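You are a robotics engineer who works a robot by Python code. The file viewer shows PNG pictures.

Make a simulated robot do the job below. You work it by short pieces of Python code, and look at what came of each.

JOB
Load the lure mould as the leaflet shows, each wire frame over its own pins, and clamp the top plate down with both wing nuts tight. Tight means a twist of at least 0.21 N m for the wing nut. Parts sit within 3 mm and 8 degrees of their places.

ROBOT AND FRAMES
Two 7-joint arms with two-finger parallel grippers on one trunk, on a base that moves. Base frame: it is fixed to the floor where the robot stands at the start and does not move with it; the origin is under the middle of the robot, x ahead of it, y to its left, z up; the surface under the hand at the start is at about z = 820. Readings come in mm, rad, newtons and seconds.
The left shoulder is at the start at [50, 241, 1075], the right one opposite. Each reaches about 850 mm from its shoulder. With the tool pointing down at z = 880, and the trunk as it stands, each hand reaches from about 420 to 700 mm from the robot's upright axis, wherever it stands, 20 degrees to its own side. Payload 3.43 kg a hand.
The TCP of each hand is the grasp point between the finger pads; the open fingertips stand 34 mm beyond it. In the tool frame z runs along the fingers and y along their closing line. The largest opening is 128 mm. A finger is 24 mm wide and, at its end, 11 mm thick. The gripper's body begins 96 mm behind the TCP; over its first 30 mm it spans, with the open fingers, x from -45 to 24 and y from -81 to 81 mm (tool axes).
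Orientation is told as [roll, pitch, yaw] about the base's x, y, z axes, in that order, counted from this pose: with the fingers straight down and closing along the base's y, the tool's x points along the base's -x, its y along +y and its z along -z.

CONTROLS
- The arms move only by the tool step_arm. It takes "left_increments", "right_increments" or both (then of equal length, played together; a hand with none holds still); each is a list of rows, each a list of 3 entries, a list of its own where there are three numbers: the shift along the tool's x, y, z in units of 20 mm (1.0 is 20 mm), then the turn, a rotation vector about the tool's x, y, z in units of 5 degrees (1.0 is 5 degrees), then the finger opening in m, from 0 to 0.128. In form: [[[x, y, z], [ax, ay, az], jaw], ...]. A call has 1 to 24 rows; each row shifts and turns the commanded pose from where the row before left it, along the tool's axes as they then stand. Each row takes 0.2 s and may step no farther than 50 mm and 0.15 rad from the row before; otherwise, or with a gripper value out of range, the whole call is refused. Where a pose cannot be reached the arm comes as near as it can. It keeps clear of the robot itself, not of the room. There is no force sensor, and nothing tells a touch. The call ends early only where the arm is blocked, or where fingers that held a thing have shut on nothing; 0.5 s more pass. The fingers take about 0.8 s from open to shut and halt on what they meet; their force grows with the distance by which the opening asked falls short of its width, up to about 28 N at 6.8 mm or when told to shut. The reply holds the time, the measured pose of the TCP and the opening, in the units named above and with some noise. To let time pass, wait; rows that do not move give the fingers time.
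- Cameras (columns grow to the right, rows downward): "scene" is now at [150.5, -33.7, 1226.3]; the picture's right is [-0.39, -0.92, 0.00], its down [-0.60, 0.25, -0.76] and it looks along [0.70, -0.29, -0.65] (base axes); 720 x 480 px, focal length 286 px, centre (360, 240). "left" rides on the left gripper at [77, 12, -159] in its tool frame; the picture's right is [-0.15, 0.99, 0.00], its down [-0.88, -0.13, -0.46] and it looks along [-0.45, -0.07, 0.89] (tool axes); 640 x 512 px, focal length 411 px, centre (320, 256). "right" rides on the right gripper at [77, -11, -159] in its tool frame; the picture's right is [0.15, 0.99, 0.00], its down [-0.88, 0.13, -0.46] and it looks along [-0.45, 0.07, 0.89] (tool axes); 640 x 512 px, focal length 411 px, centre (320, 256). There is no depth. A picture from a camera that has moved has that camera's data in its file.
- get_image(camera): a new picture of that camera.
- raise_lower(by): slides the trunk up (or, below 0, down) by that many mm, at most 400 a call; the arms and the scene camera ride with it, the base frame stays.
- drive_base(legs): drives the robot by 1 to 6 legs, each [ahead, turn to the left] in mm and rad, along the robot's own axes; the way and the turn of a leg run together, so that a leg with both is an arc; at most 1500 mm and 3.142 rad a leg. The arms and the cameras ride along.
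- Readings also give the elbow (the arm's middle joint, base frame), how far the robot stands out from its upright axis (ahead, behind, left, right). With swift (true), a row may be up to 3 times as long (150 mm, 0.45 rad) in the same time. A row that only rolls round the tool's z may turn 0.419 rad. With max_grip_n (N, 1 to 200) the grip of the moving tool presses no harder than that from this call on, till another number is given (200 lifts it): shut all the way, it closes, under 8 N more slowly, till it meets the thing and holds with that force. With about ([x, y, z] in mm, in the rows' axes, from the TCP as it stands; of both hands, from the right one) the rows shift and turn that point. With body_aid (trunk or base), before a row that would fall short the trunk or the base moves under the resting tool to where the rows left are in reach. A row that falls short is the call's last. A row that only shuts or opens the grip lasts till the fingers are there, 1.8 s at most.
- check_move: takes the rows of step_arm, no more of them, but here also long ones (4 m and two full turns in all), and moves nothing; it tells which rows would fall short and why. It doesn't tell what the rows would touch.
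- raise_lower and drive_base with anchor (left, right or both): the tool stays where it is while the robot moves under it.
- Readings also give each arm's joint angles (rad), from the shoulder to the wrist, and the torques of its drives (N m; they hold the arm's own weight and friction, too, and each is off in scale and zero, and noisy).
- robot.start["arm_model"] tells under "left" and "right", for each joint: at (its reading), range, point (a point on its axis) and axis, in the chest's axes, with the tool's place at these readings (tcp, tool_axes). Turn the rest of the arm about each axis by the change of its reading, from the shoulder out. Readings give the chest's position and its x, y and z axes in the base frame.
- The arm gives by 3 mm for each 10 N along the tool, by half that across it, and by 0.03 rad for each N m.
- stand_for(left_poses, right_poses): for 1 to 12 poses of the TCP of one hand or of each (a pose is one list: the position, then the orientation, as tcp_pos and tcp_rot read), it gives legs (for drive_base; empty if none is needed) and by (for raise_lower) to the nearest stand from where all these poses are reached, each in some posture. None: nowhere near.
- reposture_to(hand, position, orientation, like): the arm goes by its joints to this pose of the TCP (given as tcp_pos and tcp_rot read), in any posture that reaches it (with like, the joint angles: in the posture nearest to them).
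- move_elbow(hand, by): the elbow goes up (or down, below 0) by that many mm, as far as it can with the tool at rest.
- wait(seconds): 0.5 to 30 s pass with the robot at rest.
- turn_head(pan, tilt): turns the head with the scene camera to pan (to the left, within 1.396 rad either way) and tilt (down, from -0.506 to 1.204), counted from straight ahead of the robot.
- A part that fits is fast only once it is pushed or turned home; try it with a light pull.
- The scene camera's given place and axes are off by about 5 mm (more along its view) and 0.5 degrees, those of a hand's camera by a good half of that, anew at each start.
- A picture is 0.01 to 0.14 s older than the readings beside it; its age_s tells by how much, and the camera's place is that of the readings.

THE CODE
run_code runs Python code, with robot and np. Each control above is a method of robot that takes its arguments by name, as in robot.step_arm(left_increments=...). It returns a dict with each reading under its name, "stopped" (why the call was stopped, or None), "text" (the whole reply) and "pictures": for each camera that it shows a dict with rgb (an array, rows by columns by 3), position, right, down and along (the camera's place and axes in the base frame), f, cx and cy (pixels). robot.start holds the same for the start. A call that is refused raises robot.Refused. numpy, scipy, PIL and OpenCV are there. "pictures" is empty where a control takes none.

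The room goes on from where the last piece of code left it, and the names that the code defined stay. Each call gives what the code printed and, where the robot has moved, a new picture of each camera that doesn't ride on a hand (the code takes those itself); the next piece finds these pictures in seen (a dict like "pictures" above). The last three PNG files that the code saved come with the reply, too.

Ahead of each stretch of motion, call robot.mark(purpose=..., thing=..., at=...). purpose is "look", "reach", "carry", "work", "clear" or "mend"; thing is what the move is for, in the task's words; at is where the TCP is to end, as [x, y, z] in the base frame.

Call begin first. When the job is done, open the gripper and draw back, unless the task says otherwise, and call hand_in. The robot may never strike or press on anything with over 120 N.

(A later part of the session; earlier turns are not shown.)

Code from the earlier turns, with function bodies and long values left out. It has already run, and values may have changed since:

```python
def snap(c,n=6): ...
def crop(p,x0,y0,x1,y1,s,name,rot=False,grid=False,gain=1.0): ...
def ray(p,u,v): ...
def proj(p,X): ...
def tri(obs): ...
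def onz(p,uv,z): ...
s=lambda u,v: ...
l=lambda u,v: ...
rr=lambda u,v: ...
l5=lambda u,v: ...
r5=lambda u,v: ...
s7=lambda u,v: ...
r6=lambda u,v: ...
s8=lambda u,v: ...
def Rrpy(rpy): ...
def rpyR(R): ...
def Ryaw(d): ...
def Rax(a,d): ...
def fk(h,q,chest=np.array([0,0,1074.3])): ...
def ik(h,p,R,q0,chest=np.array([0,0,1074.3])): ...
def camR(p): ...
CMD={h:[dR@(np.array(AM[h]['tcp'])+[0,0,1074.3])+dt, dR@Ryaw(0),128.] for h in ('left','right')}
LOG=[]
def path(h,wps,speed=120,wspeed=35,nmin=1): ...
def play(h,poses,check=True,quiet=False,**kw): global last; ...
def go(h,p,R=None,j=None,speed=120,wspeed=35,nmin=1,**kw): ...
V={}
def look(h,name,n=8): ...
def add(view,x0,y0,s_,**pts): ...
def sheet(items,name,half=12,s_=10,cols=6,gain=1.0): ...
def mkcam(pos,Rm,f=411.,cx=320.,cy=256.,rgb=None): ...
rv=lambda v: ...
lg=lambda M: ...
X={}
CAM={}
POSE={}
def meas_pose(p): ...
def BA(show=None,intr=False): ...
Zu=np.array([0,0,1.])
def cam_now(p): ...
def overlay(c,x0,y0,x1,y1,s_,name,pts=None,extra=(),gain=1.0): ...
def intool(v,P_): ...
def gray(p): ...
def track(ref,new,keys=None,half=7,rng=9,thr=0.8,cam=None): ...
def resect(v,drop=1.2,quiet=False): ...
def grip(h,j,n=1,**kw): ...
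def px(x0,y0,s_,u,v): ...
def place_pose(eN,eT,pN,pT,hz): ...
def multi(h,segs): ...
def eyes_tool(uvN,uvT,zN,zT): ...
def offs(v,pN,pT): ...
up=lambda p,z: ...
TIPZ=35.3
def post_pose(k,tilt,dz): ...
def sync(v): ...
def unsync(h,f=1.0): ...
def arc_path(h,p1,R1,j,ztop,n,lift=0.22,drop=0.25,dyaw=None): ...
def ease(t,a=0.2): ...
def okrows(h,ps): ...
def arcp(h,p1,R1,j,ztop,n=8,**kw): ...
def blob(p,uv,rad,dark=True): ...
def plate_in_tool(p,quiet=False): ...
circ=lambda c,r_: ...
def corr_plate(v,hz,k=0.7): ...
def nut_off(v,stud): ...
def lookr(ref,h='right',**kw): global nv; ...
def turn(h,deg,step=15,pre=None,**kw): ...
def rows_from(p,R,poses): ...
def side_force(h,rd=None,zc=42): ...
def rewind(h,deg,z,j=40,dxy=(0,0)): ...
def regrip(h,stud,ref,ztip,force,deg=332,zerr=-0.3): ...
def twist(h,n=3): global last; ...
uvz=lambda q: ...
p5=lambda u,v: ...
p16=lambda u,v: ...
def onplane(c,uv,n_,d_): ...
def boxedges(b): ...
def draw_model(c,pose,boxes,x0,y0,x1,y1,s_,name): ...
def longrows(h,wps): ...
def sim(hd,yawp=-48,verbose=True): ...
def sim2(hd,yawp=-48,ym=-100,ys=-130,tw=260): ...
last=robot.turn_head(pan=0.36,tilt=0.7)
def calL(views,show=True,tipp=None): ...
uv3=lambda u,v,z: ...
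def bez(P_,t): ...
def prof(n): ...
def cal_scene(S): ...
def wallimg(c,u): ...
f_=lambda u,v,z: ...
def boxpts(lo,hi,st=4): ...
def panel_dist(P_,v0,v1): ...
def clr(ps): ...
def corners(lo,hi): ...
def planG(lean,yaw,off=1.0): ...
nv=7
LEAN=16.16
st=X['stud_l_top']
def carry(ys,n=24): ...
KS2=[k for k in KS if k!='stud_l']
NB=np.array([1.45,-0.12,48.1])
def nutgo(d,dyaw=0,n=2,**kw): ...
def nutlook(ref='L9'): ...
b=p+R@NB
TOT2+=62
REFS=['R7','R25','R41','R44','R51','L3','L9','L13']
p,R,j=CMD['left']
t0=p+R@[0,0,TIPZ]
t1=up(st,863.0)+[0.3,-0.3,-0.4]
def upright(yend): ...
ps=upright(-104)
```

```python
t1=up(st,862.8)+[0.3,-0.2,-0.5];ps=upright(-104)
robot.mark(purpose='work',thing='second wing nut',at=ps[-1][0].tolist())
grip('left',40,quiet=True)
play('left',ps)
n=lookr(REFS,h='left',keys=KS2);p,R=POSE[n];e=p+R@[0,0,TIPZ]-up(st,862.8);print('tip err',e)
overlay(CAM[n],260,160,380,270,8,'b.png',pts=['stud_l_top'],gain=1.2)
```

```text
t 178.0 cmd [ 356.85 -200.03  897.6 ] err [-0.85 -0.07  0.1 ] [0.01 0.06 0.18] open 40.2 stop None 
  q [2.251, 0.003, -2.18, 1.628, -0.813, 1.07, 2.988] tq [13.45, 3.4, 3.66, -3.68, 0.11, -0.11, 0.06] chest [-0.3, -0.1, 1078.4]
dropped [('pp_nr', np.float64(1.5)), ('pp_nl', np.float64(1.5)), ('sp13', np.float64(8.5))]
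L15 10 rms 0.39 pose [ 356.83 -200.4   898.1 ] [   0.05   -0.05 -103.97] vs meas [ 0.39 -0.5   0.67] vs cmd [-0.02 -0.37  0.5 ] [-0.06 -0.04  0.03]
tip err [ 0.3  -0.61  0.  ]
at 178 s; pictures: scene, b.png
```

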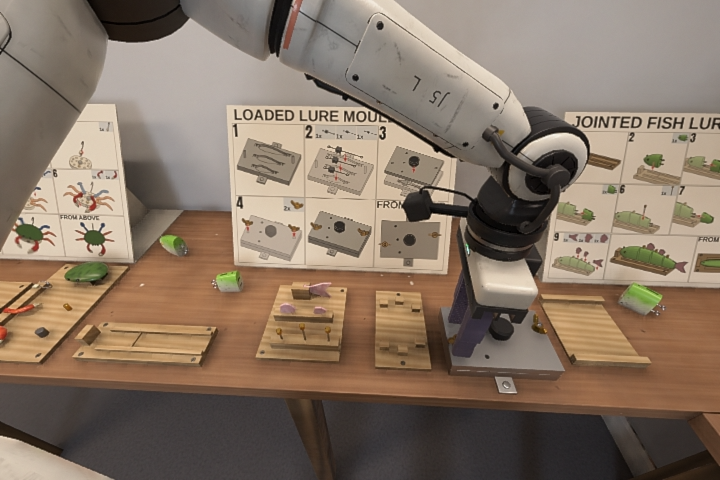

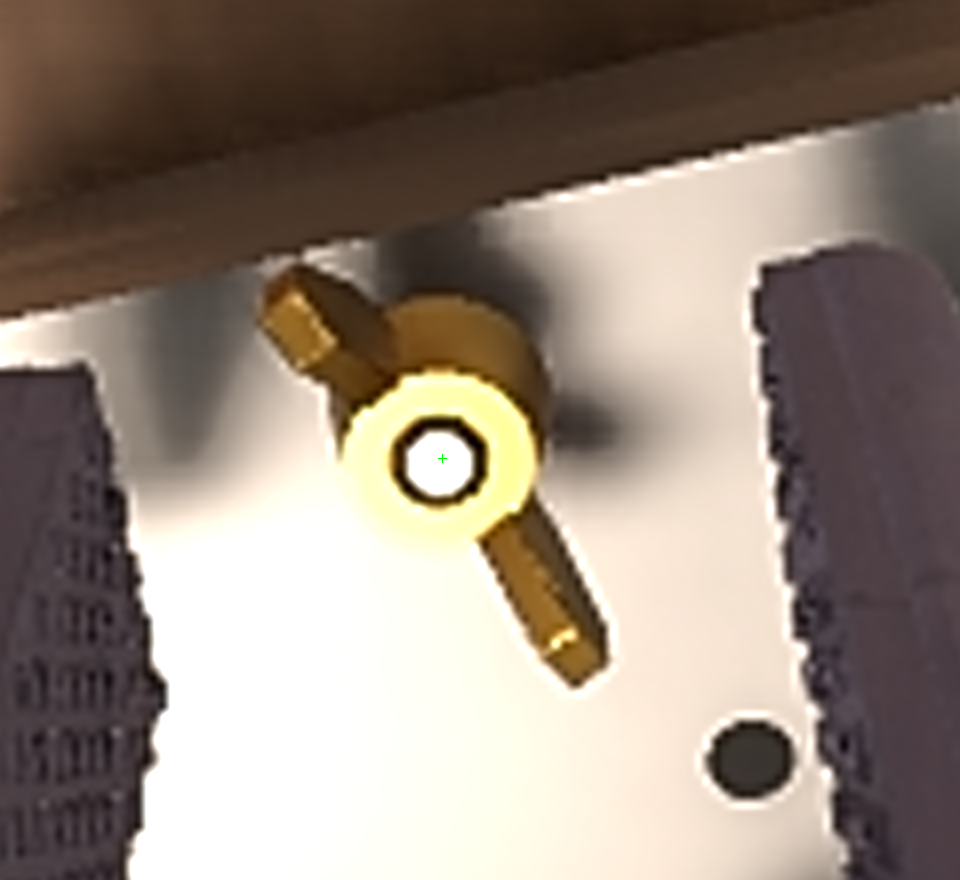

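```python
REFS=['R7','R25','R41','L3','L9','L15']
X['stud_l2']=onz(CAM['L15'],px(260,160,8,439,462),860.9);print(X['stud_l2']-st);X['stud_l2']=(X['stud_l2']+st)/2
def tipz():
    n=lookr('L15',h='left',keys=KS2);p,R=POSE[n];t=p+R@[0,0,TIPZ];print('tip z %.2f'%t[2],'xy',(t-st)[:2]);return t[2]
robot.mark(purpose='work',thing='second wing nut',at=CMD['left'][0].tolist())
grip('left',0,max_grip_n=14);TOT2+=28
z0=tipz()
if 1.0<last['left_opening']<4:
    turn('left',332,pre=np.array([-0.2,0.2,-1.2]));TOT2+=332
    z1=tipz()
    c=CMD['left'];play('left',[(c[0]+[0,0,2.2],c[1],0)])
    z2=tipz()
print(TOT2)
```

```text
[-0.26 -0.17  0.01]
t 180.8 cmd [ 356.85 -200.03  897.6 ] err [-1.35  0.23  0.  ] [0.18 0.25 0.12] open 2.4 stop None 
  q [2.25, 0.0, -2.18, 1.625, -0.81, 1.075, 2.986] tq [13.15, 3.69, 4.05, -5.09, -0.54, -0.44, 0.03] chest [-0.4, 0.1, 1078.4]
L16 8 rms 0.43 pose [ 356.44 -199.95  898.39] [  -0.15    0.16 -103.89] vs meas [1.15 0.05 1.9 ] vs cmd [-0.41  0.08  0.79] [0.19 0.1  0.11]
tip z 863.09 xy [-0.18 -0.  ]
t 185.9 cmd [ 356.65 -199.83  896.4 ] err [ 0.45 -1.27  0.8 ] [ 0.01 -0.06 -0.03] open 2.4 stop None 
  q [1.742, 0.171, -1.597, 1.628, -1.401, 1.566, -2.553] tq [13.39, 1.09, 6.18, -0.48, -0.18, -0.1, -0.06] chest [-0.3, -0.1, 1078.4]
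L17 6 rms 0.38 pose [ 356.1  -199.73  897.39] [  0.09   0.07 -75.94] vs meas [-0.37  0.48  0.77] vs cmd [-0.55  0.1   0.99] [ 0.09 -0.07  0.06]
tip z 862.09 xy [-0.41  0.16]
t 186.9 cmd [ 356.65 -199.83  898.6 ] err [ 0.55 -1.27 -1.4 ] [0.14 0.15 0.2 ] open 2.4 stop None 
  q [1.742, 0.171, -1.597, 1.628, -1.4, 1.566, -2.552] tq [19.1, 2.13, 8.99, -1.0, -0.03, 0.19, 0.04] chest [0.2, -0.4, 1078.2]
L18 6 rms 0.39 pose [ 356.23 -199.82  897.55] [ -0.02   0.17 -75.8 ] vs meas [-0.26  0.32  0.93] vs cmd [-0.42  0.01 -1.05] [0.16 0.06 0.2 ]
tip z 862.25 xy [-0.35  0.11]
512
at 187 s; pictures: scene
```

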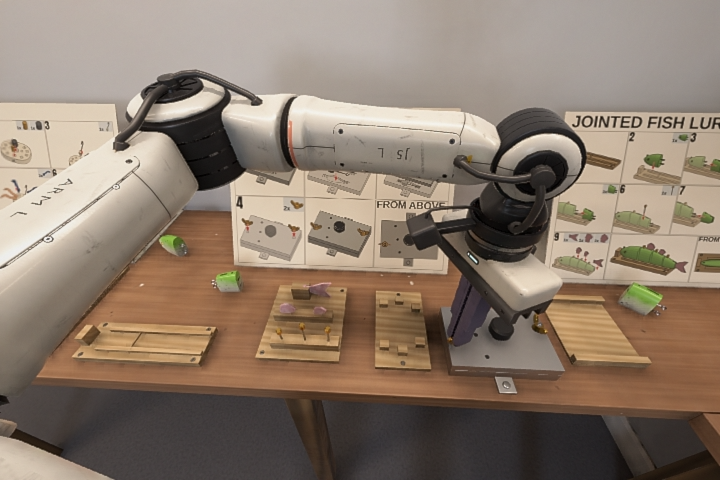

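```python
robot.mark(purpose='work',thing='second wing nut',at=up(st,897).tolist())
regrip('left','stud_l2','L15',862.5,14,zerr=0.4);TOT2+=28
if 1.0<last['left_opening']<4:
    turn('left',332,pre=np.array([0,0,-0.7]));TOT2+=332
    tipz()
print(TOT2)
```

```text
t 191.5 cmd [ 356.65 -199.83  897.4 ] err [ 0.45 -0.57  1.7 ] [0.07 0.28 0.18] open 39.7 stop None 
  q [2.253, 0.003, -2.18, 1.625, -0.806, 1.073, 2.985] tq [13.36, 3.25, 4.17, -3.67, -0.07, -0.11, 0.08] chest [-0.1, -0.1, 1078.1]
L19 10 rms 0.39 pose [ 357.34 -200.07  899.29] [  -0.22   -0.03 -103.76] vs meas [0.36 0.01 0.34] vs cmd [ 0.69 -0.24  1.89] [0.02 0.22 0.24]
tip err [ 0.78 -0.15  1.49]
t 194.3 cmd [ 356.07 -199.72  896.28] err [-0.67 -0.88  2.32] [-0.08 -0.1  -0.22] open 2.5 stop None 
  q [2.253, -0.003, -2.18, 1.627, -0.812, 1.068, 2.986] tq [11.15, 2.74, 3.24, -2.55, 0.05, -0.18, 0.11] chest [-0.5, -0.0, 1078.2]
L20 8 rms 0.47 pose [ 355.9  -200.95  898.47] [   0.15   -0.05 -104.15] vs meas [ 0.22 -0.14  0.63] vs cmd [-0.17 -1.23  2.19] [-0.08 -0.13 -0.15]
tip z 863.1716755559312 [-0.26 -0.63  0.  ]
t 199.4 cmd [ 356.07 -199.72  895.58] err [ 0.93 -1.68  2.42] [-0.38  0.08  0.14] open 2.5 stop None 
  q [1.744, 0.175, -1.6, 1.634, -1.403, 1.553, -2.552] tq [12.32, 1.07, 5.79, -0.01, 0.84, 0.29, -0.08] chest [-0.2, -0.2, 1078.9]
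L21 6 rms 0.35 pose [ 356.58 -200.79  897.57] [ -0.05  -0.31 -75.84] vs meas [-0.98  0.15  0.68] vs cmd [ 0.51 -1.07  1.99] [-0.31 -0.03  0.16]
tip z 862.27 xy [ 0.05 -1.15]
872
at 199 s; pictures: scene, a.png
```

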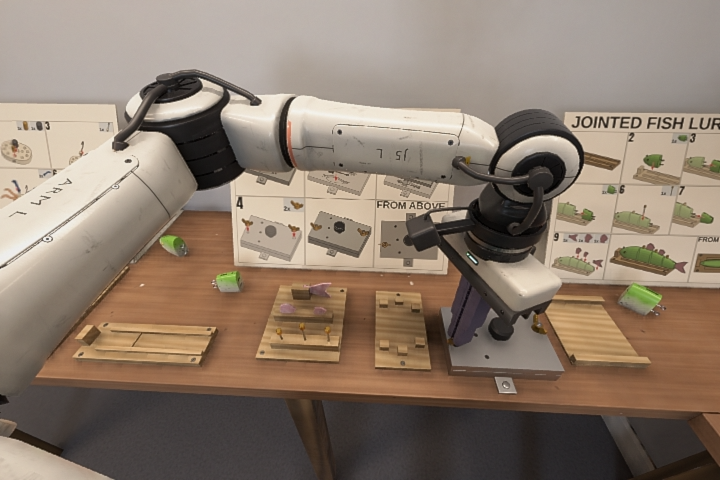

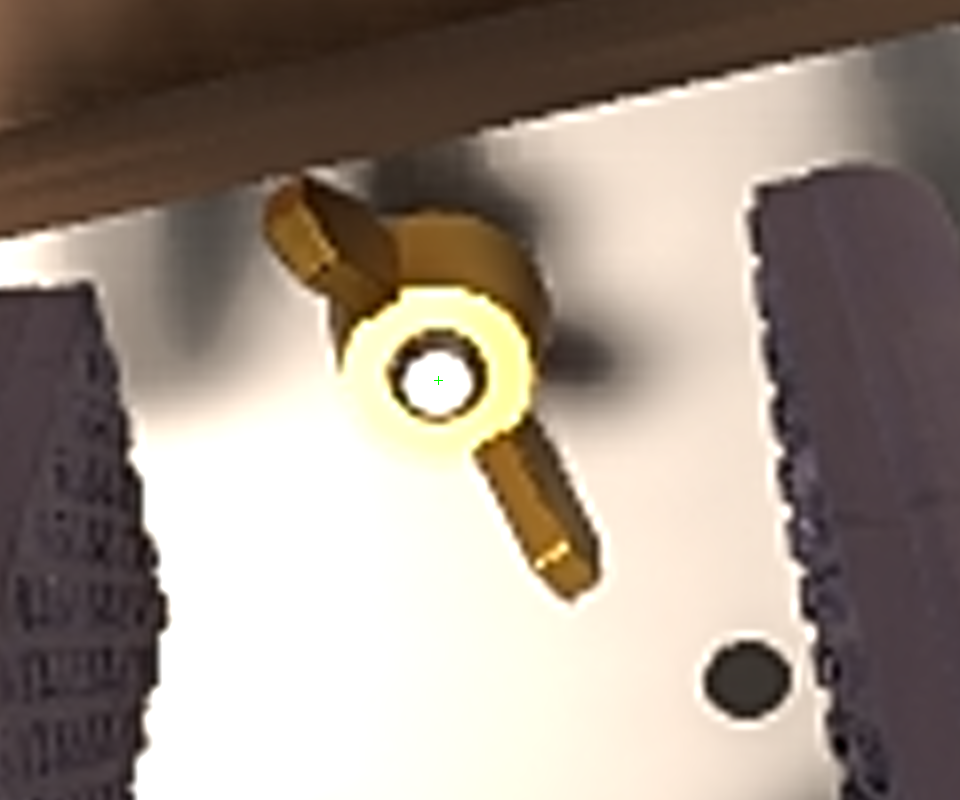

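```python
def regripL(ztip,force,zerr,dxy=(0,0),deg=332):
    h='left';rewind(h,deg,ztip+TIPZ-zerr,dxy=dxy)
    for it in range(3):
        n=lookr('L15',h=h,keys=KS2);p,R=POSE[n];e=p+R@[0,0,TIPZ]-up(X['stud_l2'],ztip);print('tip err',e)
        if it==0: overlay(CAM[n],260,160,380,270,8,'a.png',pts=['stud_l2'],gain=1.2)
        if (-0.4<e[2]<0.5 and np.linalg.norm(e[:2])<1.1) or it==2: break
        c=CMD[h];play(h,[(c[0]-e*[.6,.6,1.0],c[1],40)],quiet=True)
    grip(h,0,max_grip_n=force);return tipz()
robot.mark(purpose='work',thing='second wing nut',at=up(st,896.5).tolist())
regripL(862.2,14,1.9,dxy=(0.2,0.5));TOT2+=28
if 1.0<last['left_opening']<4:
    turn('left',332,pre=np.array([0,0,-0.5]));TOT2+=332
    tipz()
print(TOT2)
```

```text
t 203.5 cmd [ 356.27 -199.22  895.6 ] err [ 0.83 -1.08  0.3 ] [-0.01 -0.29  0.18] open 39.7 stop None 
  q [2.234, 0.016, -2.161, 1.637, -0.85, 1.08, 3.016] tq [12.07, 4.2, 3.94, -3.66, -0.08, -0.02, -0.1] chest [-0.4, -0.2, 1078.1]
L22 10 rms 0.38 pose [ 356.73 -199.33  896.33] [   0.38    0.04 -103.8 ] vs meas [0.15 0.26 0.68] vs cmd [ 0.47 -0.11  0.73] [-0.05 -0.38  0.2 ]
tip err [ 0.54  0.55 -1.17]
L23 10 rms 0.44 pose [ 356.68 -200.    897.6 ] [   0.29   -0.03 -104.08] vs meas [-0.25  0.62  0.68] vs cmd [ 0.74 -0.45  0.83] [-0.1  -0.27 -0.08]
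tip err [ 0.43 -0.15  0.1 ]
t 206.3 cmd [ 355.94 -199.55  896.77] err [ 1.46 -1.55  1.03] [-0.01  0.18 -0.16] open 2.5 stop None 
  q [2.229, 0.017, -2.155, 1.628, -0.846, 1.089, 3.004] tq [13.03, 3.99, 4.41, -3.24, -0.08, -0.11, -0.07] chest [-0.3, -0.1, 1078.1]
L24 8 rms 0.36 pose [ 356.45 -199.75  897.38] [  -0.1    -0.04 -104.19] vs meas [-0.43  0.25  0.52] vs cmd [ 0.51 -0.2   0.6 ] [-0.02  0.11 -0.19]
tip z 862.08 xy [-0.17  0.07]
t 211.3 cmd [ 355.94 -199.55  896.27] err [ 1.16 -0.55  0.23] [ 0.13  0.21 -0.15] open 2.9 stop None 
  q [1.744, 0.169, -1.599, 1.623, -1.396, 1.566, -2.56] tq [13.99, 0.16, 7.15, -1.84, -0.31, -0.59, -0.08] chest [-0.0, -0.4, 1079.8]
L25 6 rms 0.41 pose [ 356.21 -199.74  896.78] [ -0.08   0.25 -75.99] vs meas [-0.11  0.01  0.88] vs cmd [ 0.27 -0.19  0.51] [0.23 0.14 0.01]
tip z 861.48 xy [-0.42  0.23]
1232
at 211 s; pictures: scene, a.png
```

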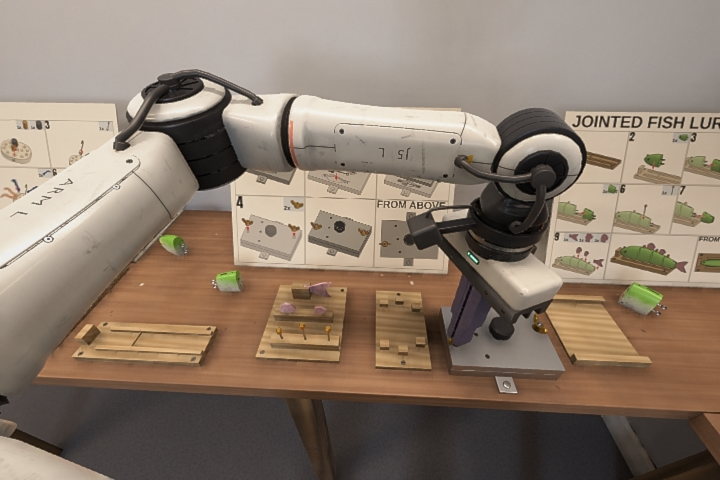

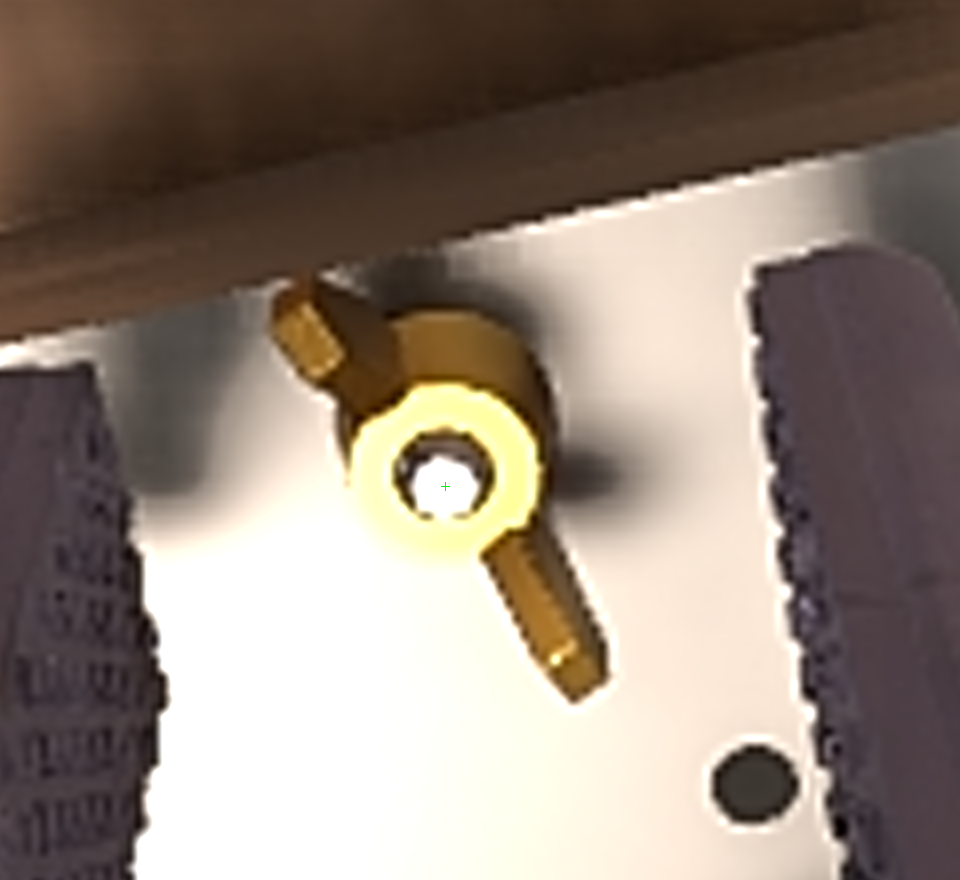

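```python
robot.mark(purpose='work',thing='second wing nut',at=up(st,896.5).tolist())
regripL(862.15,24,0.7,dxy=(0.0,-0.15));TOT2+=28
print('j7 idle',np.mean([l[2]['left_joint torques'][6] for l in LOG[-20:]]),np.std([l[2]['left_joint torques'][6] for l in LOG[-20:]]))
if 1.0<last['left_opening']<3.2:
    turn('left',180,pre=np.array([0,0,-0.2]));TOT2+=180
    n=lookr(['L13','L14'],h='left',keys=KS2);print(POSE[n][0][2]-TIPZ)
    overlay(CAM[n],270,160,370,260,8,'b.png',pts=[],gain=1.2)
print(TOT2)
```

```text
t 215.5 cmd [ 355.94 -199.7   896.75] err [ 1.36  0.1  -0.05] [-0.22 -0.18  0.07] open 39.7 stop None 
  q [2.224, 0.023, -2.149, 1.635, -0.864, 1.089, 3.021] tq [12.09, 3.37, 4.72, -4.18, -0.08, 0.01, -0.02] chest [0.2, -0.1, 1079.5]
L26 10 rms 0.41 pose [ 356.81 -199.31  896.53] [   0.25   -0.15 -103.83] vs meas [-0.13 -0.02  0.94] vs cmd [ 0.87  0.39 -0.22] [-0.21 -0.21  0.17]
tip err [ 0.52  0.48 -0.92]
L27 10 rms 0.41 pose [ 355.45 -200.86  896.72] [   0.2    -0.15 -104.2 ] vs meas [-0.46  0.27  0.81] vs cmd [-0.18 -0.88 -0.95] [-0.19 -0.16 -0.2 ]
tip err [-0.88 -1.07 -0.73]
L28 10 rms 0.41 pose [ 356.66 -200.05  898.95] [   0.17   -0.19 -104.23] vs meas [-0.01 -0.23  0.62] vs cmd [ 0.5  -0.71  0.55] [-0.22 -0.12 -0.23]
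tip err [ 0.31 -0.28  1.5 ]
t 218.1 cmd [ 356.16 -199.34  898.4 ] err [ 0.74 -2.66  0.1 ] [ 0.17 -0.28 -0.22] open 0.1 stop None 
  q [2.224, 0.017, -2.143, 1.623, -0.86, 1.105, 3.012] tq [11.85, 2.51, 4.18, -2.32, 0.15, -0.23, 0.0] chest [0.1, -0.0, 1079.5]
L29 8 rms 0.42 pose [ 356.93 -200.58  899.61] [   0.24    0.3  -104.17] vs meas [-0.72  0.28  1.33] vs cmd [ 0.77 -1.23  1.22] [ 0.23 -0.31 -0.17]
tip z 864.32 xy [ 0.57 -0.61]
j7 idle -0.012 0.05582114294781145
1260
at 218 s; pictures: scene, a.png
```

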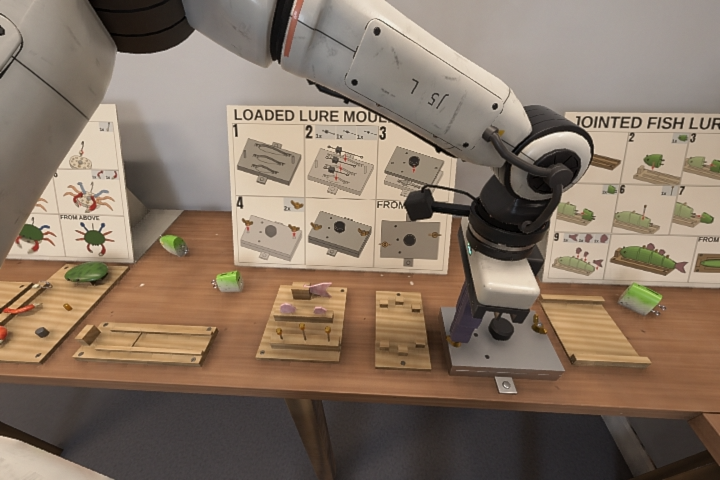

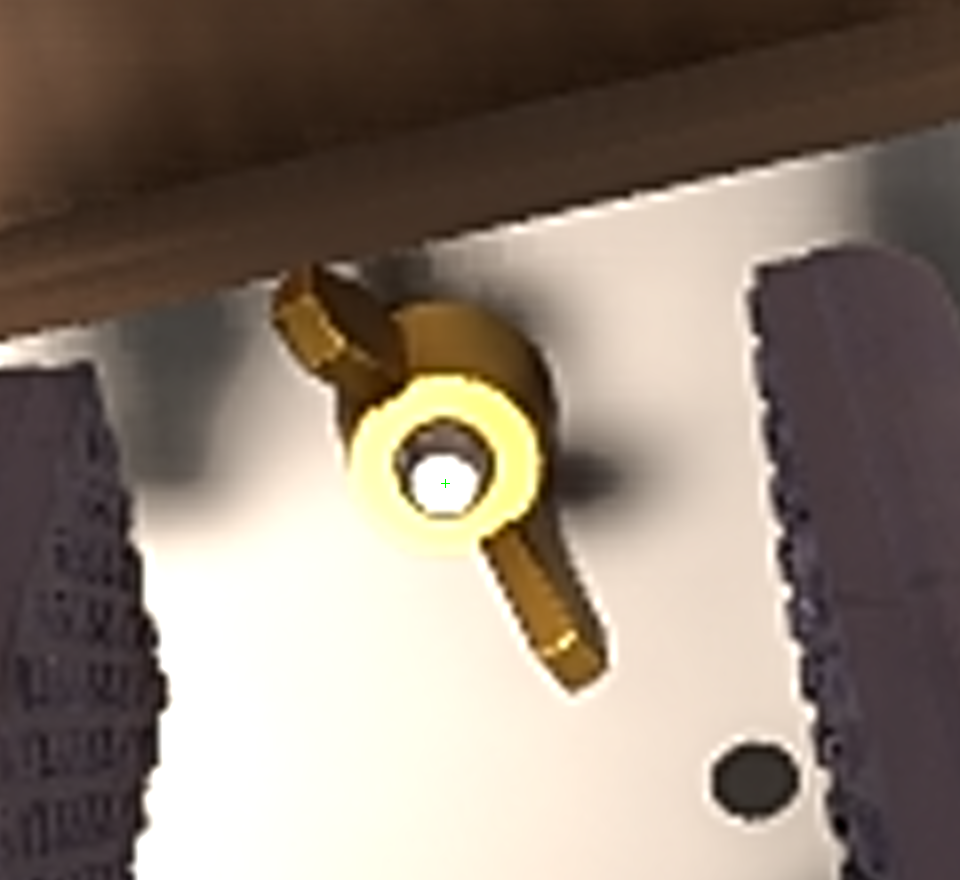

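```python
overlay(CAM['L29'],260,160,380,270,8,'a.png',pts=['stud_l2'],gain=1.2)
for v in ['L%d'%i for i in range(15,30)]: print(v,V[v]['cmd'][0][2].round(2),(POSE[v][0]-V[v]['cmd'][0]),V[v]['rd']['chest position'][2])
```

```text
L15 897.6 [-0.02 -0.37  0.5 ] 1078.4
L16 897.6 [-0.41  0.08  0.79] 1078.4
L17 896.4 [-0.55  0.1   0.99] 1078.4
L18 898.6 [-0.42  0.01 -1.05] 1078.2
L19 897.4 [ 0.69 -0.24  1.89] 1078.1
L20 896.28 [-0.17 -1.23  2.19] 1078.2
L21 895.58 [ 0.51 -1.07  1.99] 1078.9
L22 895.6 [ 0.47 -0.11  0.73] 1078.1
L23 896.77 [ 0.74 -0.45  0.83] 1078.1
L24 896.77 [ 0.51 -0.2   0.6 ] 1078.1
L25 896.27 [ 0.27 -0.19  0.51] 1079.8
L26 896.75 [ 0.87  0.39 -0.22] 1079.5
L27 897.67 [-0.18 -0.88 -0.95] 1079.5
L28 898.4 [ 0.5  -0.71  0.55] 1079.5
L29 898.4 [ 0.77 -1.23  1.22] 1079.5
at 218 s; pictures: a.png
```

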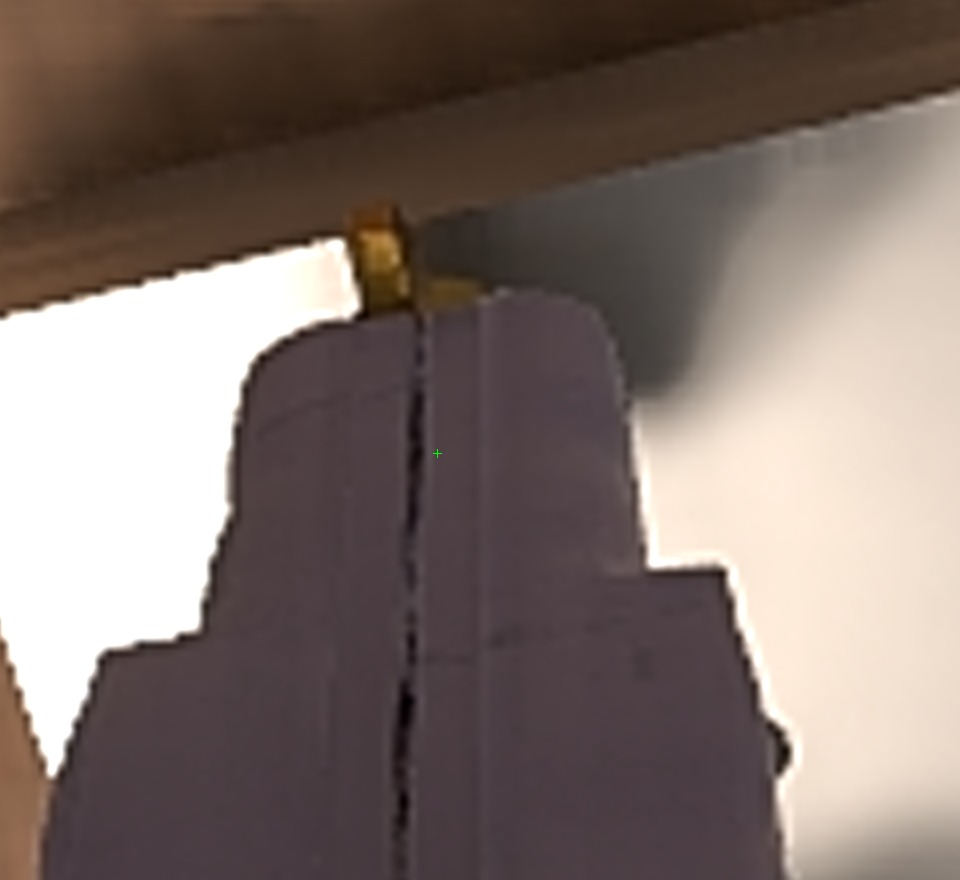

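```python
c=CMD['left'];tgt=np.array([355.95,-199.35,896.6])
robot.mark(purpose='mend',thing='second wing nut',at=tgt.tolist())
play('left',[(c[0],c[1],14),(tgt,c[1],14)])
n=lookr('L15',h='left',keys=KS2);p,R=POSE[n];e=p+R@[0,0,TIPZ]-up(X['stud_l2'],862.0);print('tip err',e)
overlay(CAM[n],260,160,380,270,8,'a.png',pts=['stud_l2'],gain=1.2)
```

```text
t 219.6 cmd [ 355.95 -199.35  896.6 ] err [ 0.05 -1.25 -0.5 ] [ 0.19 -0.17 -0.22] open 13.9 stop None 
  q [2.222, 0.016, -2.145, 1.628, -0.862, 1.098, 3.018] tq [12.74, 3.34, 3.97, -3.33, -0.18, -0.07, -0.01] chest [0.1, -0.1, 1079.5]
L30 8 rms 0.43 pose [ 355.71 -200.22  897.48] [   0.21    0.26 -104.18] vs meas [ 0.2  -0.18  0.91] vs cmd [-0.24 -0.87  0.88] [ 0.2  -0.26 -0.18]
tip err [-0.55 -0.19  0.18]
at 220 s; pictures: scene, a.png
```

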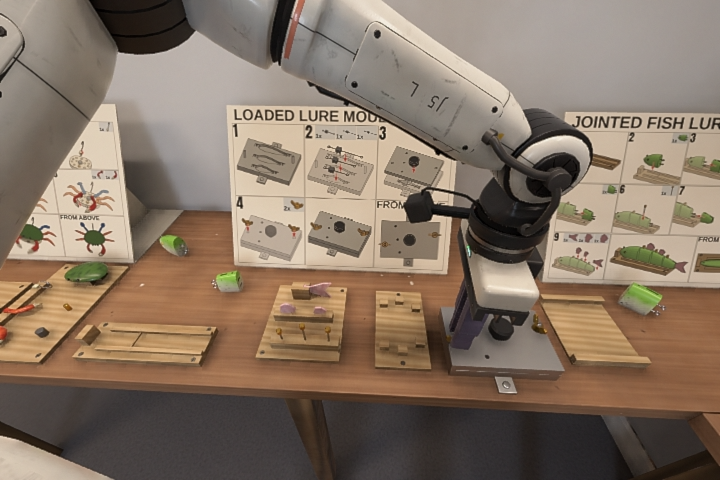

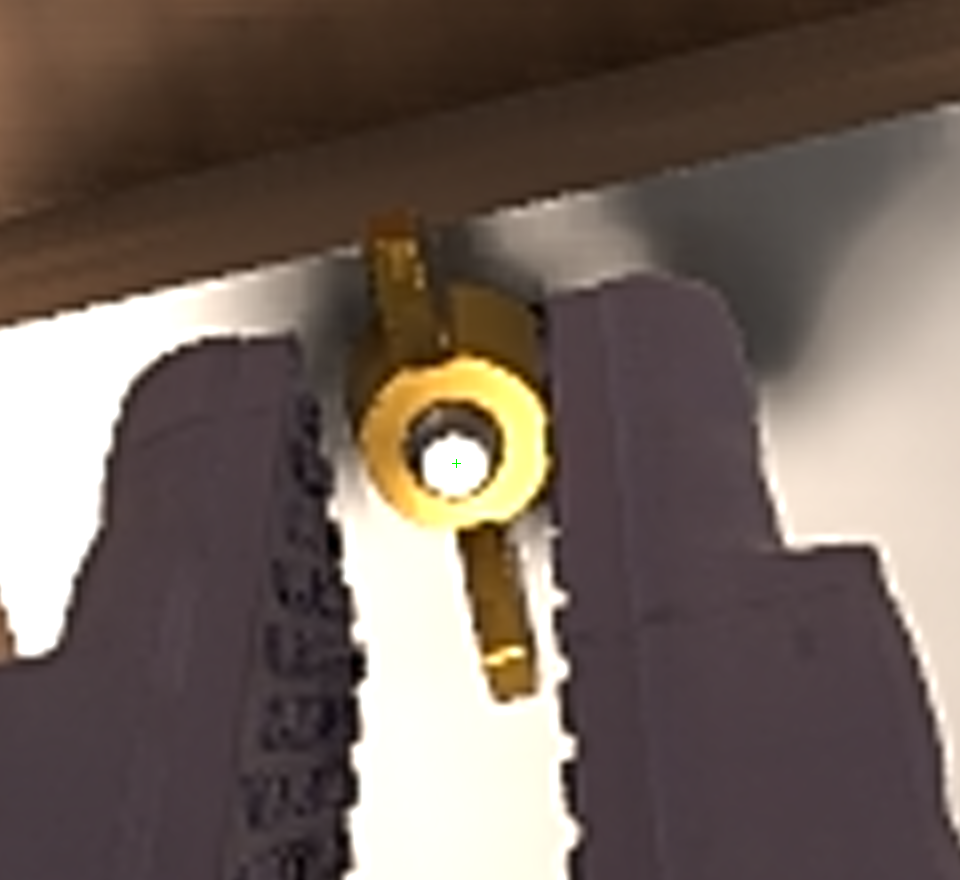

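```python
robot.mark(purpose='work',thing='second wing nut',at=up(st,896).tolist())
grip('left',0,max_grip_n=24);tipz()
if 1.5<last['left_opening']<3.2:
    turn('left',180,pre=np.array([0.3,0,-0.7]));TOT2+=180
    n=lookr(['L13','L14'],h='left',keys=KS2);print(POSE[n][0][2]-TIPZ)
    overlay(CAM[n],270,160,370,260,8,'b.png',pts=[],gain=1.2)
print(TOT2)
```

```text
t 220.8 cmd [ 355.95 -199.35  896.6 ] err [ 0.55 -1.05 -0.6 ] [-0.07  0.19 -0.22] open 2.4 stop None 
  q [2.218, 0.023, -2.143, 1.63, -0.862, 1.096, 3.012] tq [13.21, 2.85, 4.46, -3.43, 0.04, -0.16, 0.07] chest [0.2, -0.0, 1079.5]
L31 8 rms 0.39 pose [ 356.27 -200.05  897.18] [  -0.07   -0.11 -104.29] vs meas [ 0.35 -0.29  1.28] vs cmd [ 0.32 -0.7   0.58] [-0.09  0.1  -0.29]
tip z 861.88 xy [-0.35 -0.28]
t 223.8 cmd [ 356.25 -199.35  895.9 ] err [ 0.15 -0.05  1.  ] [ 0.14 -0.15  0.03] open 2.5 stop None 
  q [1.89, 0.154, -1.763, 1.63, -1.262, 1.422, 0.066] tq [13.81, 1.56, 6.79, -1.83, -0.35, -0.66, -0.13] chest [-1.2, 0.1, 1078.9]
L32 11 rms 0.57 pose [ 356.55 -199.7   896.45] [-0.   -0.31 76.19] vs meas [-0.04 -0.54  0.2 ] vs cmd [ 0.3  -0.35  0.55] [ 0.3  -0.08  0.19]
861.1509940658842
1440
at 224 s; pictures: scene, b.png
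```

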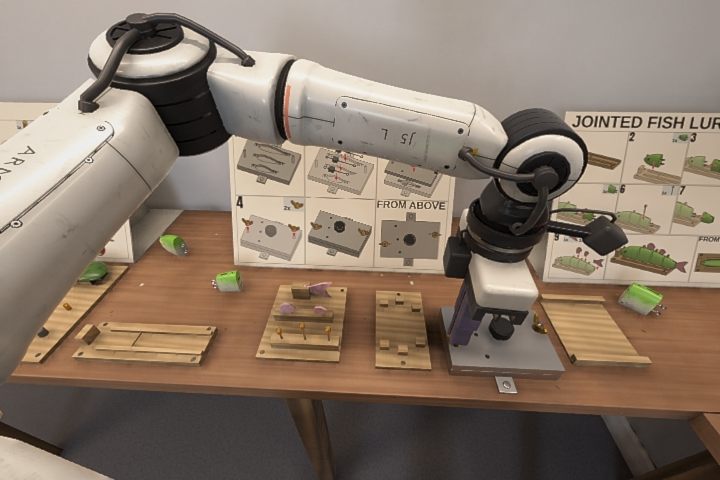

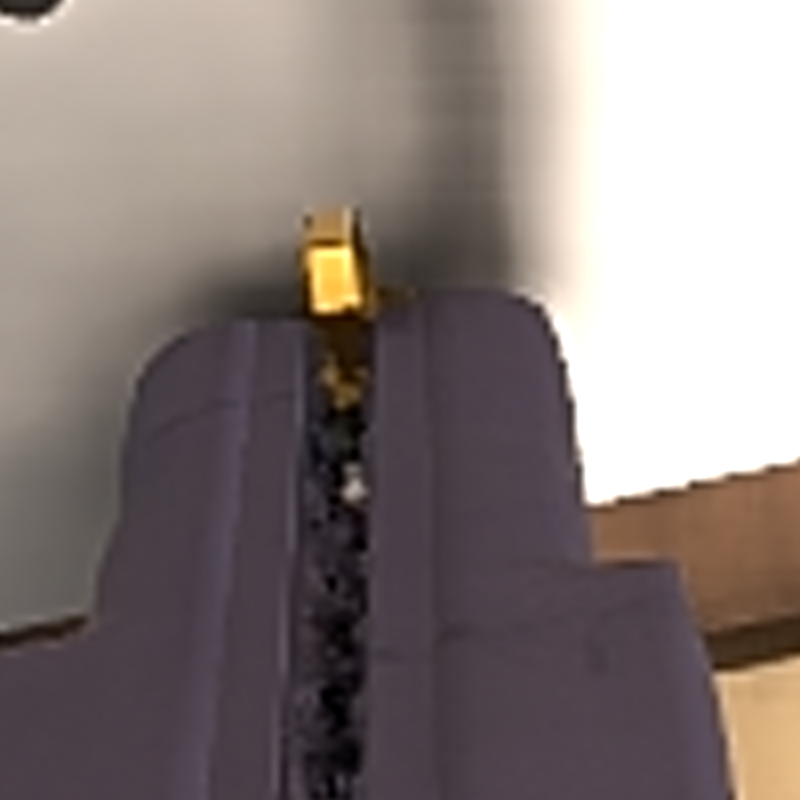

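```python
turn('left',16,step=8,max_grip_n=26);TOT2+=16
n=lookr(['L13','L14','L32'],h='left',keys=KS2);print(POSE[n][0][2]-TIPZ)
overlay(CAM[n],270,160,370,260,8,'b.png',pts=[],gain=1.2);print(TOT2)
```

```text
t 224.5 cmd [ 356.25 -199.35  895.9 ] err [ 0.25 -0.05  1.  ] [ 0.1  -0.06  0.39] open 2.3 stop None 
  q [1.881, 0.159, -1.752, 1.634, -1.272, 1.429, -0.202] tq [13.92, 1.09, 5.49, -1.59, -0.12, 0.11, -0.25] chest [-0.2, 0.2, 1078.1]
L33 11 rms 0.59 pose [ 356.61 -199.67  896.58] [-0.01 -0.18 60.45] vs meas [ 0.55 -1.09 -0.2 ] vs cmd [ 0.36 -0.32  0.68] [ 0.15 -0.1   0.45]
861.2803353042511
1456
at 224 s; pictures: scene, b.png
```

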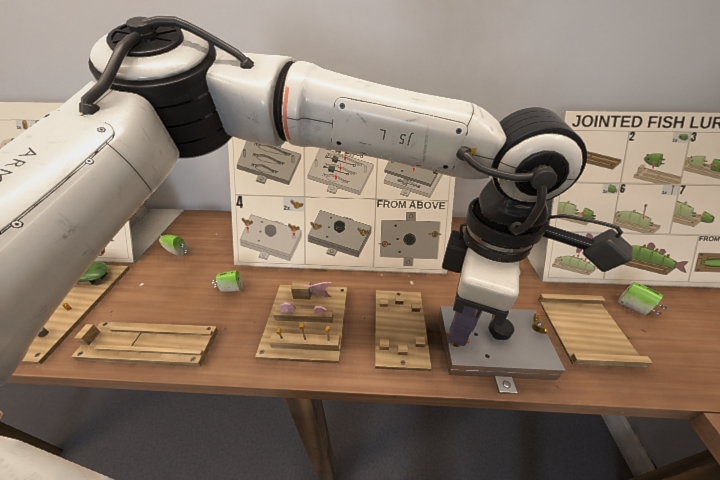

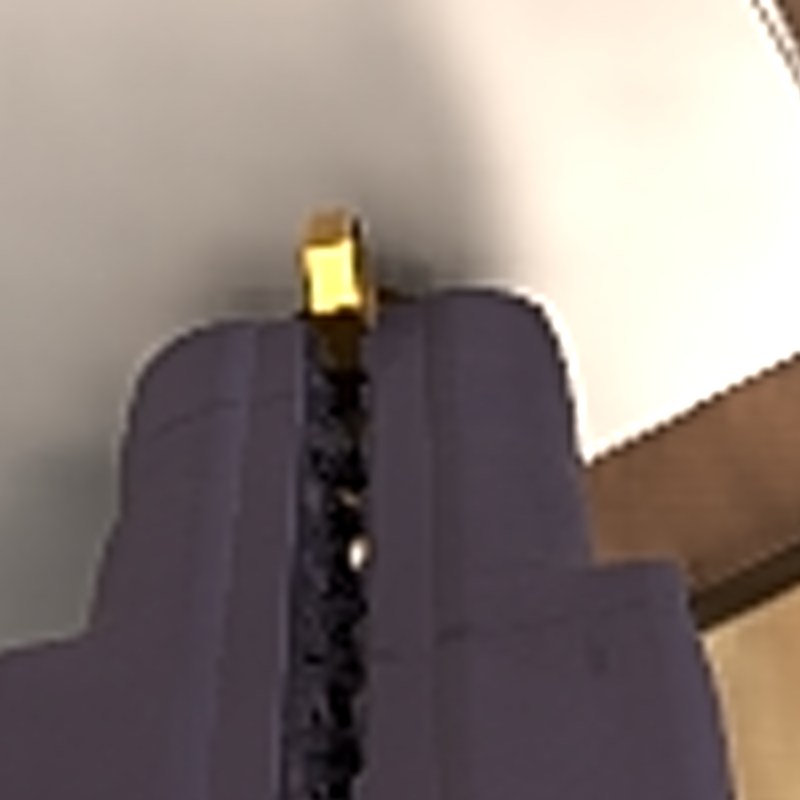

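```python
turn('left',14,step=7);TOT2+=14
n=lookr(['L13','L14','L32'],h='left',keys=KS2);print(POSE[n][0][2]-TIPZ)
overlay(CAM[n],270,160,370,260,8,'b.png',pts=[],gain=1.2);print(TOT2)
```

```text
t 225.2 cmd [ 356.25 -199.35  895.9 ] err [ 0.65 -0.25  0.9 ] [0.36 0.29 0.75] open 2.5 stop None 
  q [1.859, 0.159, -1.728, 1.621, -1.285, 1.454, -0.445] tq [13.69, 0.06, 6.15, -1.52, -0.48, -0.56, -0.48] chest [-0.3, 0.4, 1078.1]
L34 9 rms 0.56 pose [ 356.91 -199.82  896.52] [ 0.54 -0.06 46.8 ] vs meas [ 0.52 -0.59 -0.22] vs cmd [ 0.66 -0.47  0.62] [0.42 0.35 0.8 ]
861.2220386374746
1470
at 225 s; pictures: scene, b.png
```

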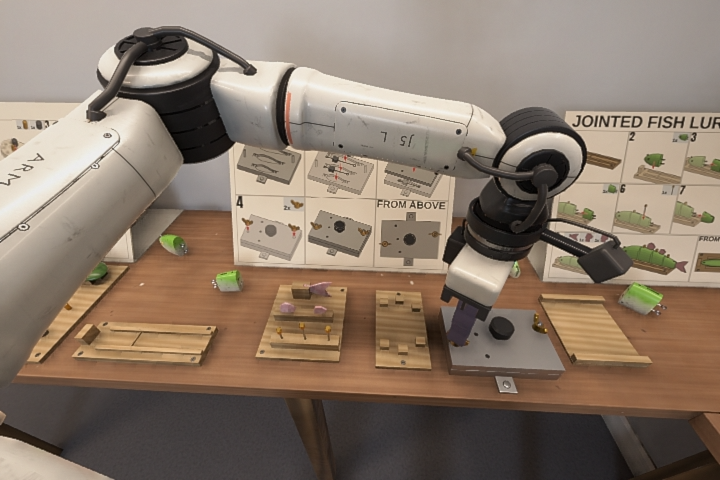

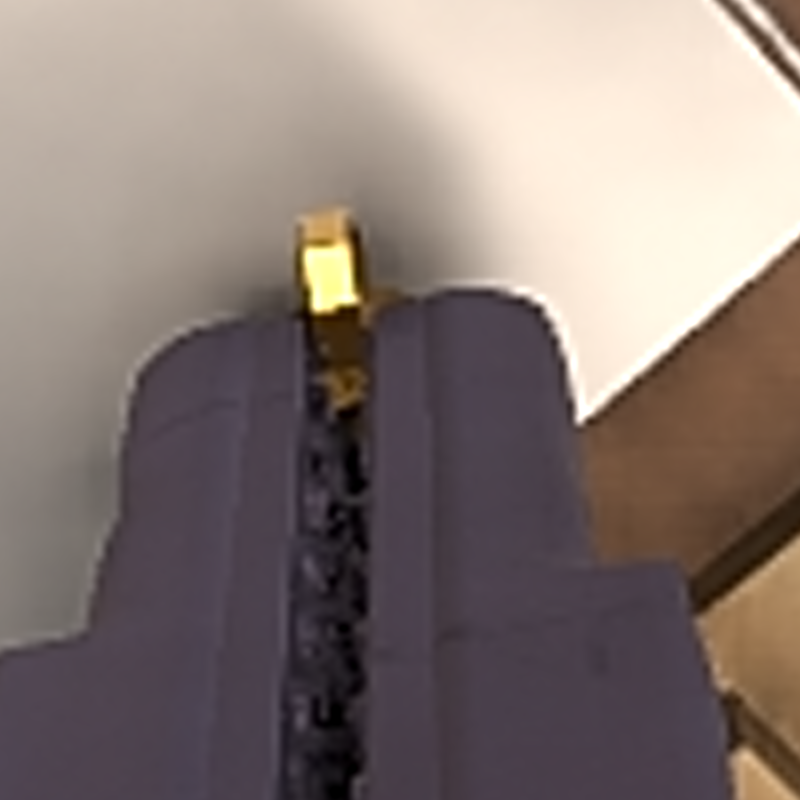

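```python
c=CMD['left'];tgt=np.array([350.,-195,1050])
robot.mark(purpose='clear',thing='second wing nut',at=tgt.tolist())
grip('left',40)
play('left',path('left',[(up(c[0],930),c[1],40),(tgt,c[1],40)],speed=130))
n=lookr(['L3','R7','R25'],h='left',keys=KS2)
crop(CAM[n],0,0,640,512,2,'a.png')
S8=snap('scene',8);crop(S8,0,0,720,480,2,'s.png');crop(S8,425,285,585,405,8,'b.png',gain=1.3)
```

```text
t 226.0 cmd [ 356.25 -199.35  895.9 ] err [ 0.35 -1.85 -0.5 ] [ 0.2   0.04 -0.05] open 39.8 stop None 
  q [1.857, 0.157, -1.73, 1.623, -1.29, 1.452, -0.456] tq [13.28, 2.22, 5.94, -1.23, -0.09, -0.12, -0.08] chest [-0.2, 0.2, 1078.1]
t 227.6 cmd [ 350. -195. 1050.] err [ 0.8 -0.8  0.9] [-0.    0.08 -0.22] open 39.8 stop None 
  q [2.084, 0.141, -1.543, 1.447, -1.073, 1.721, -0.531] tq [12.92, 1.94, 4.95, -2.37, -0.07, -0.13, 0.02] chest [0.7, 0.1, 1078.1]
L35 13 rms 0.27 pose [ 350.27 -195.24 1050.99] [ 0.04  0.14 45.87] vs meas [-0.37 -0.52  0.73] vs cmd [ 0.27 -0.24  0.99] [-0.07  0.12 -0.13]
at 228 s; pictures: scene, a.png, s.png, b.png
```

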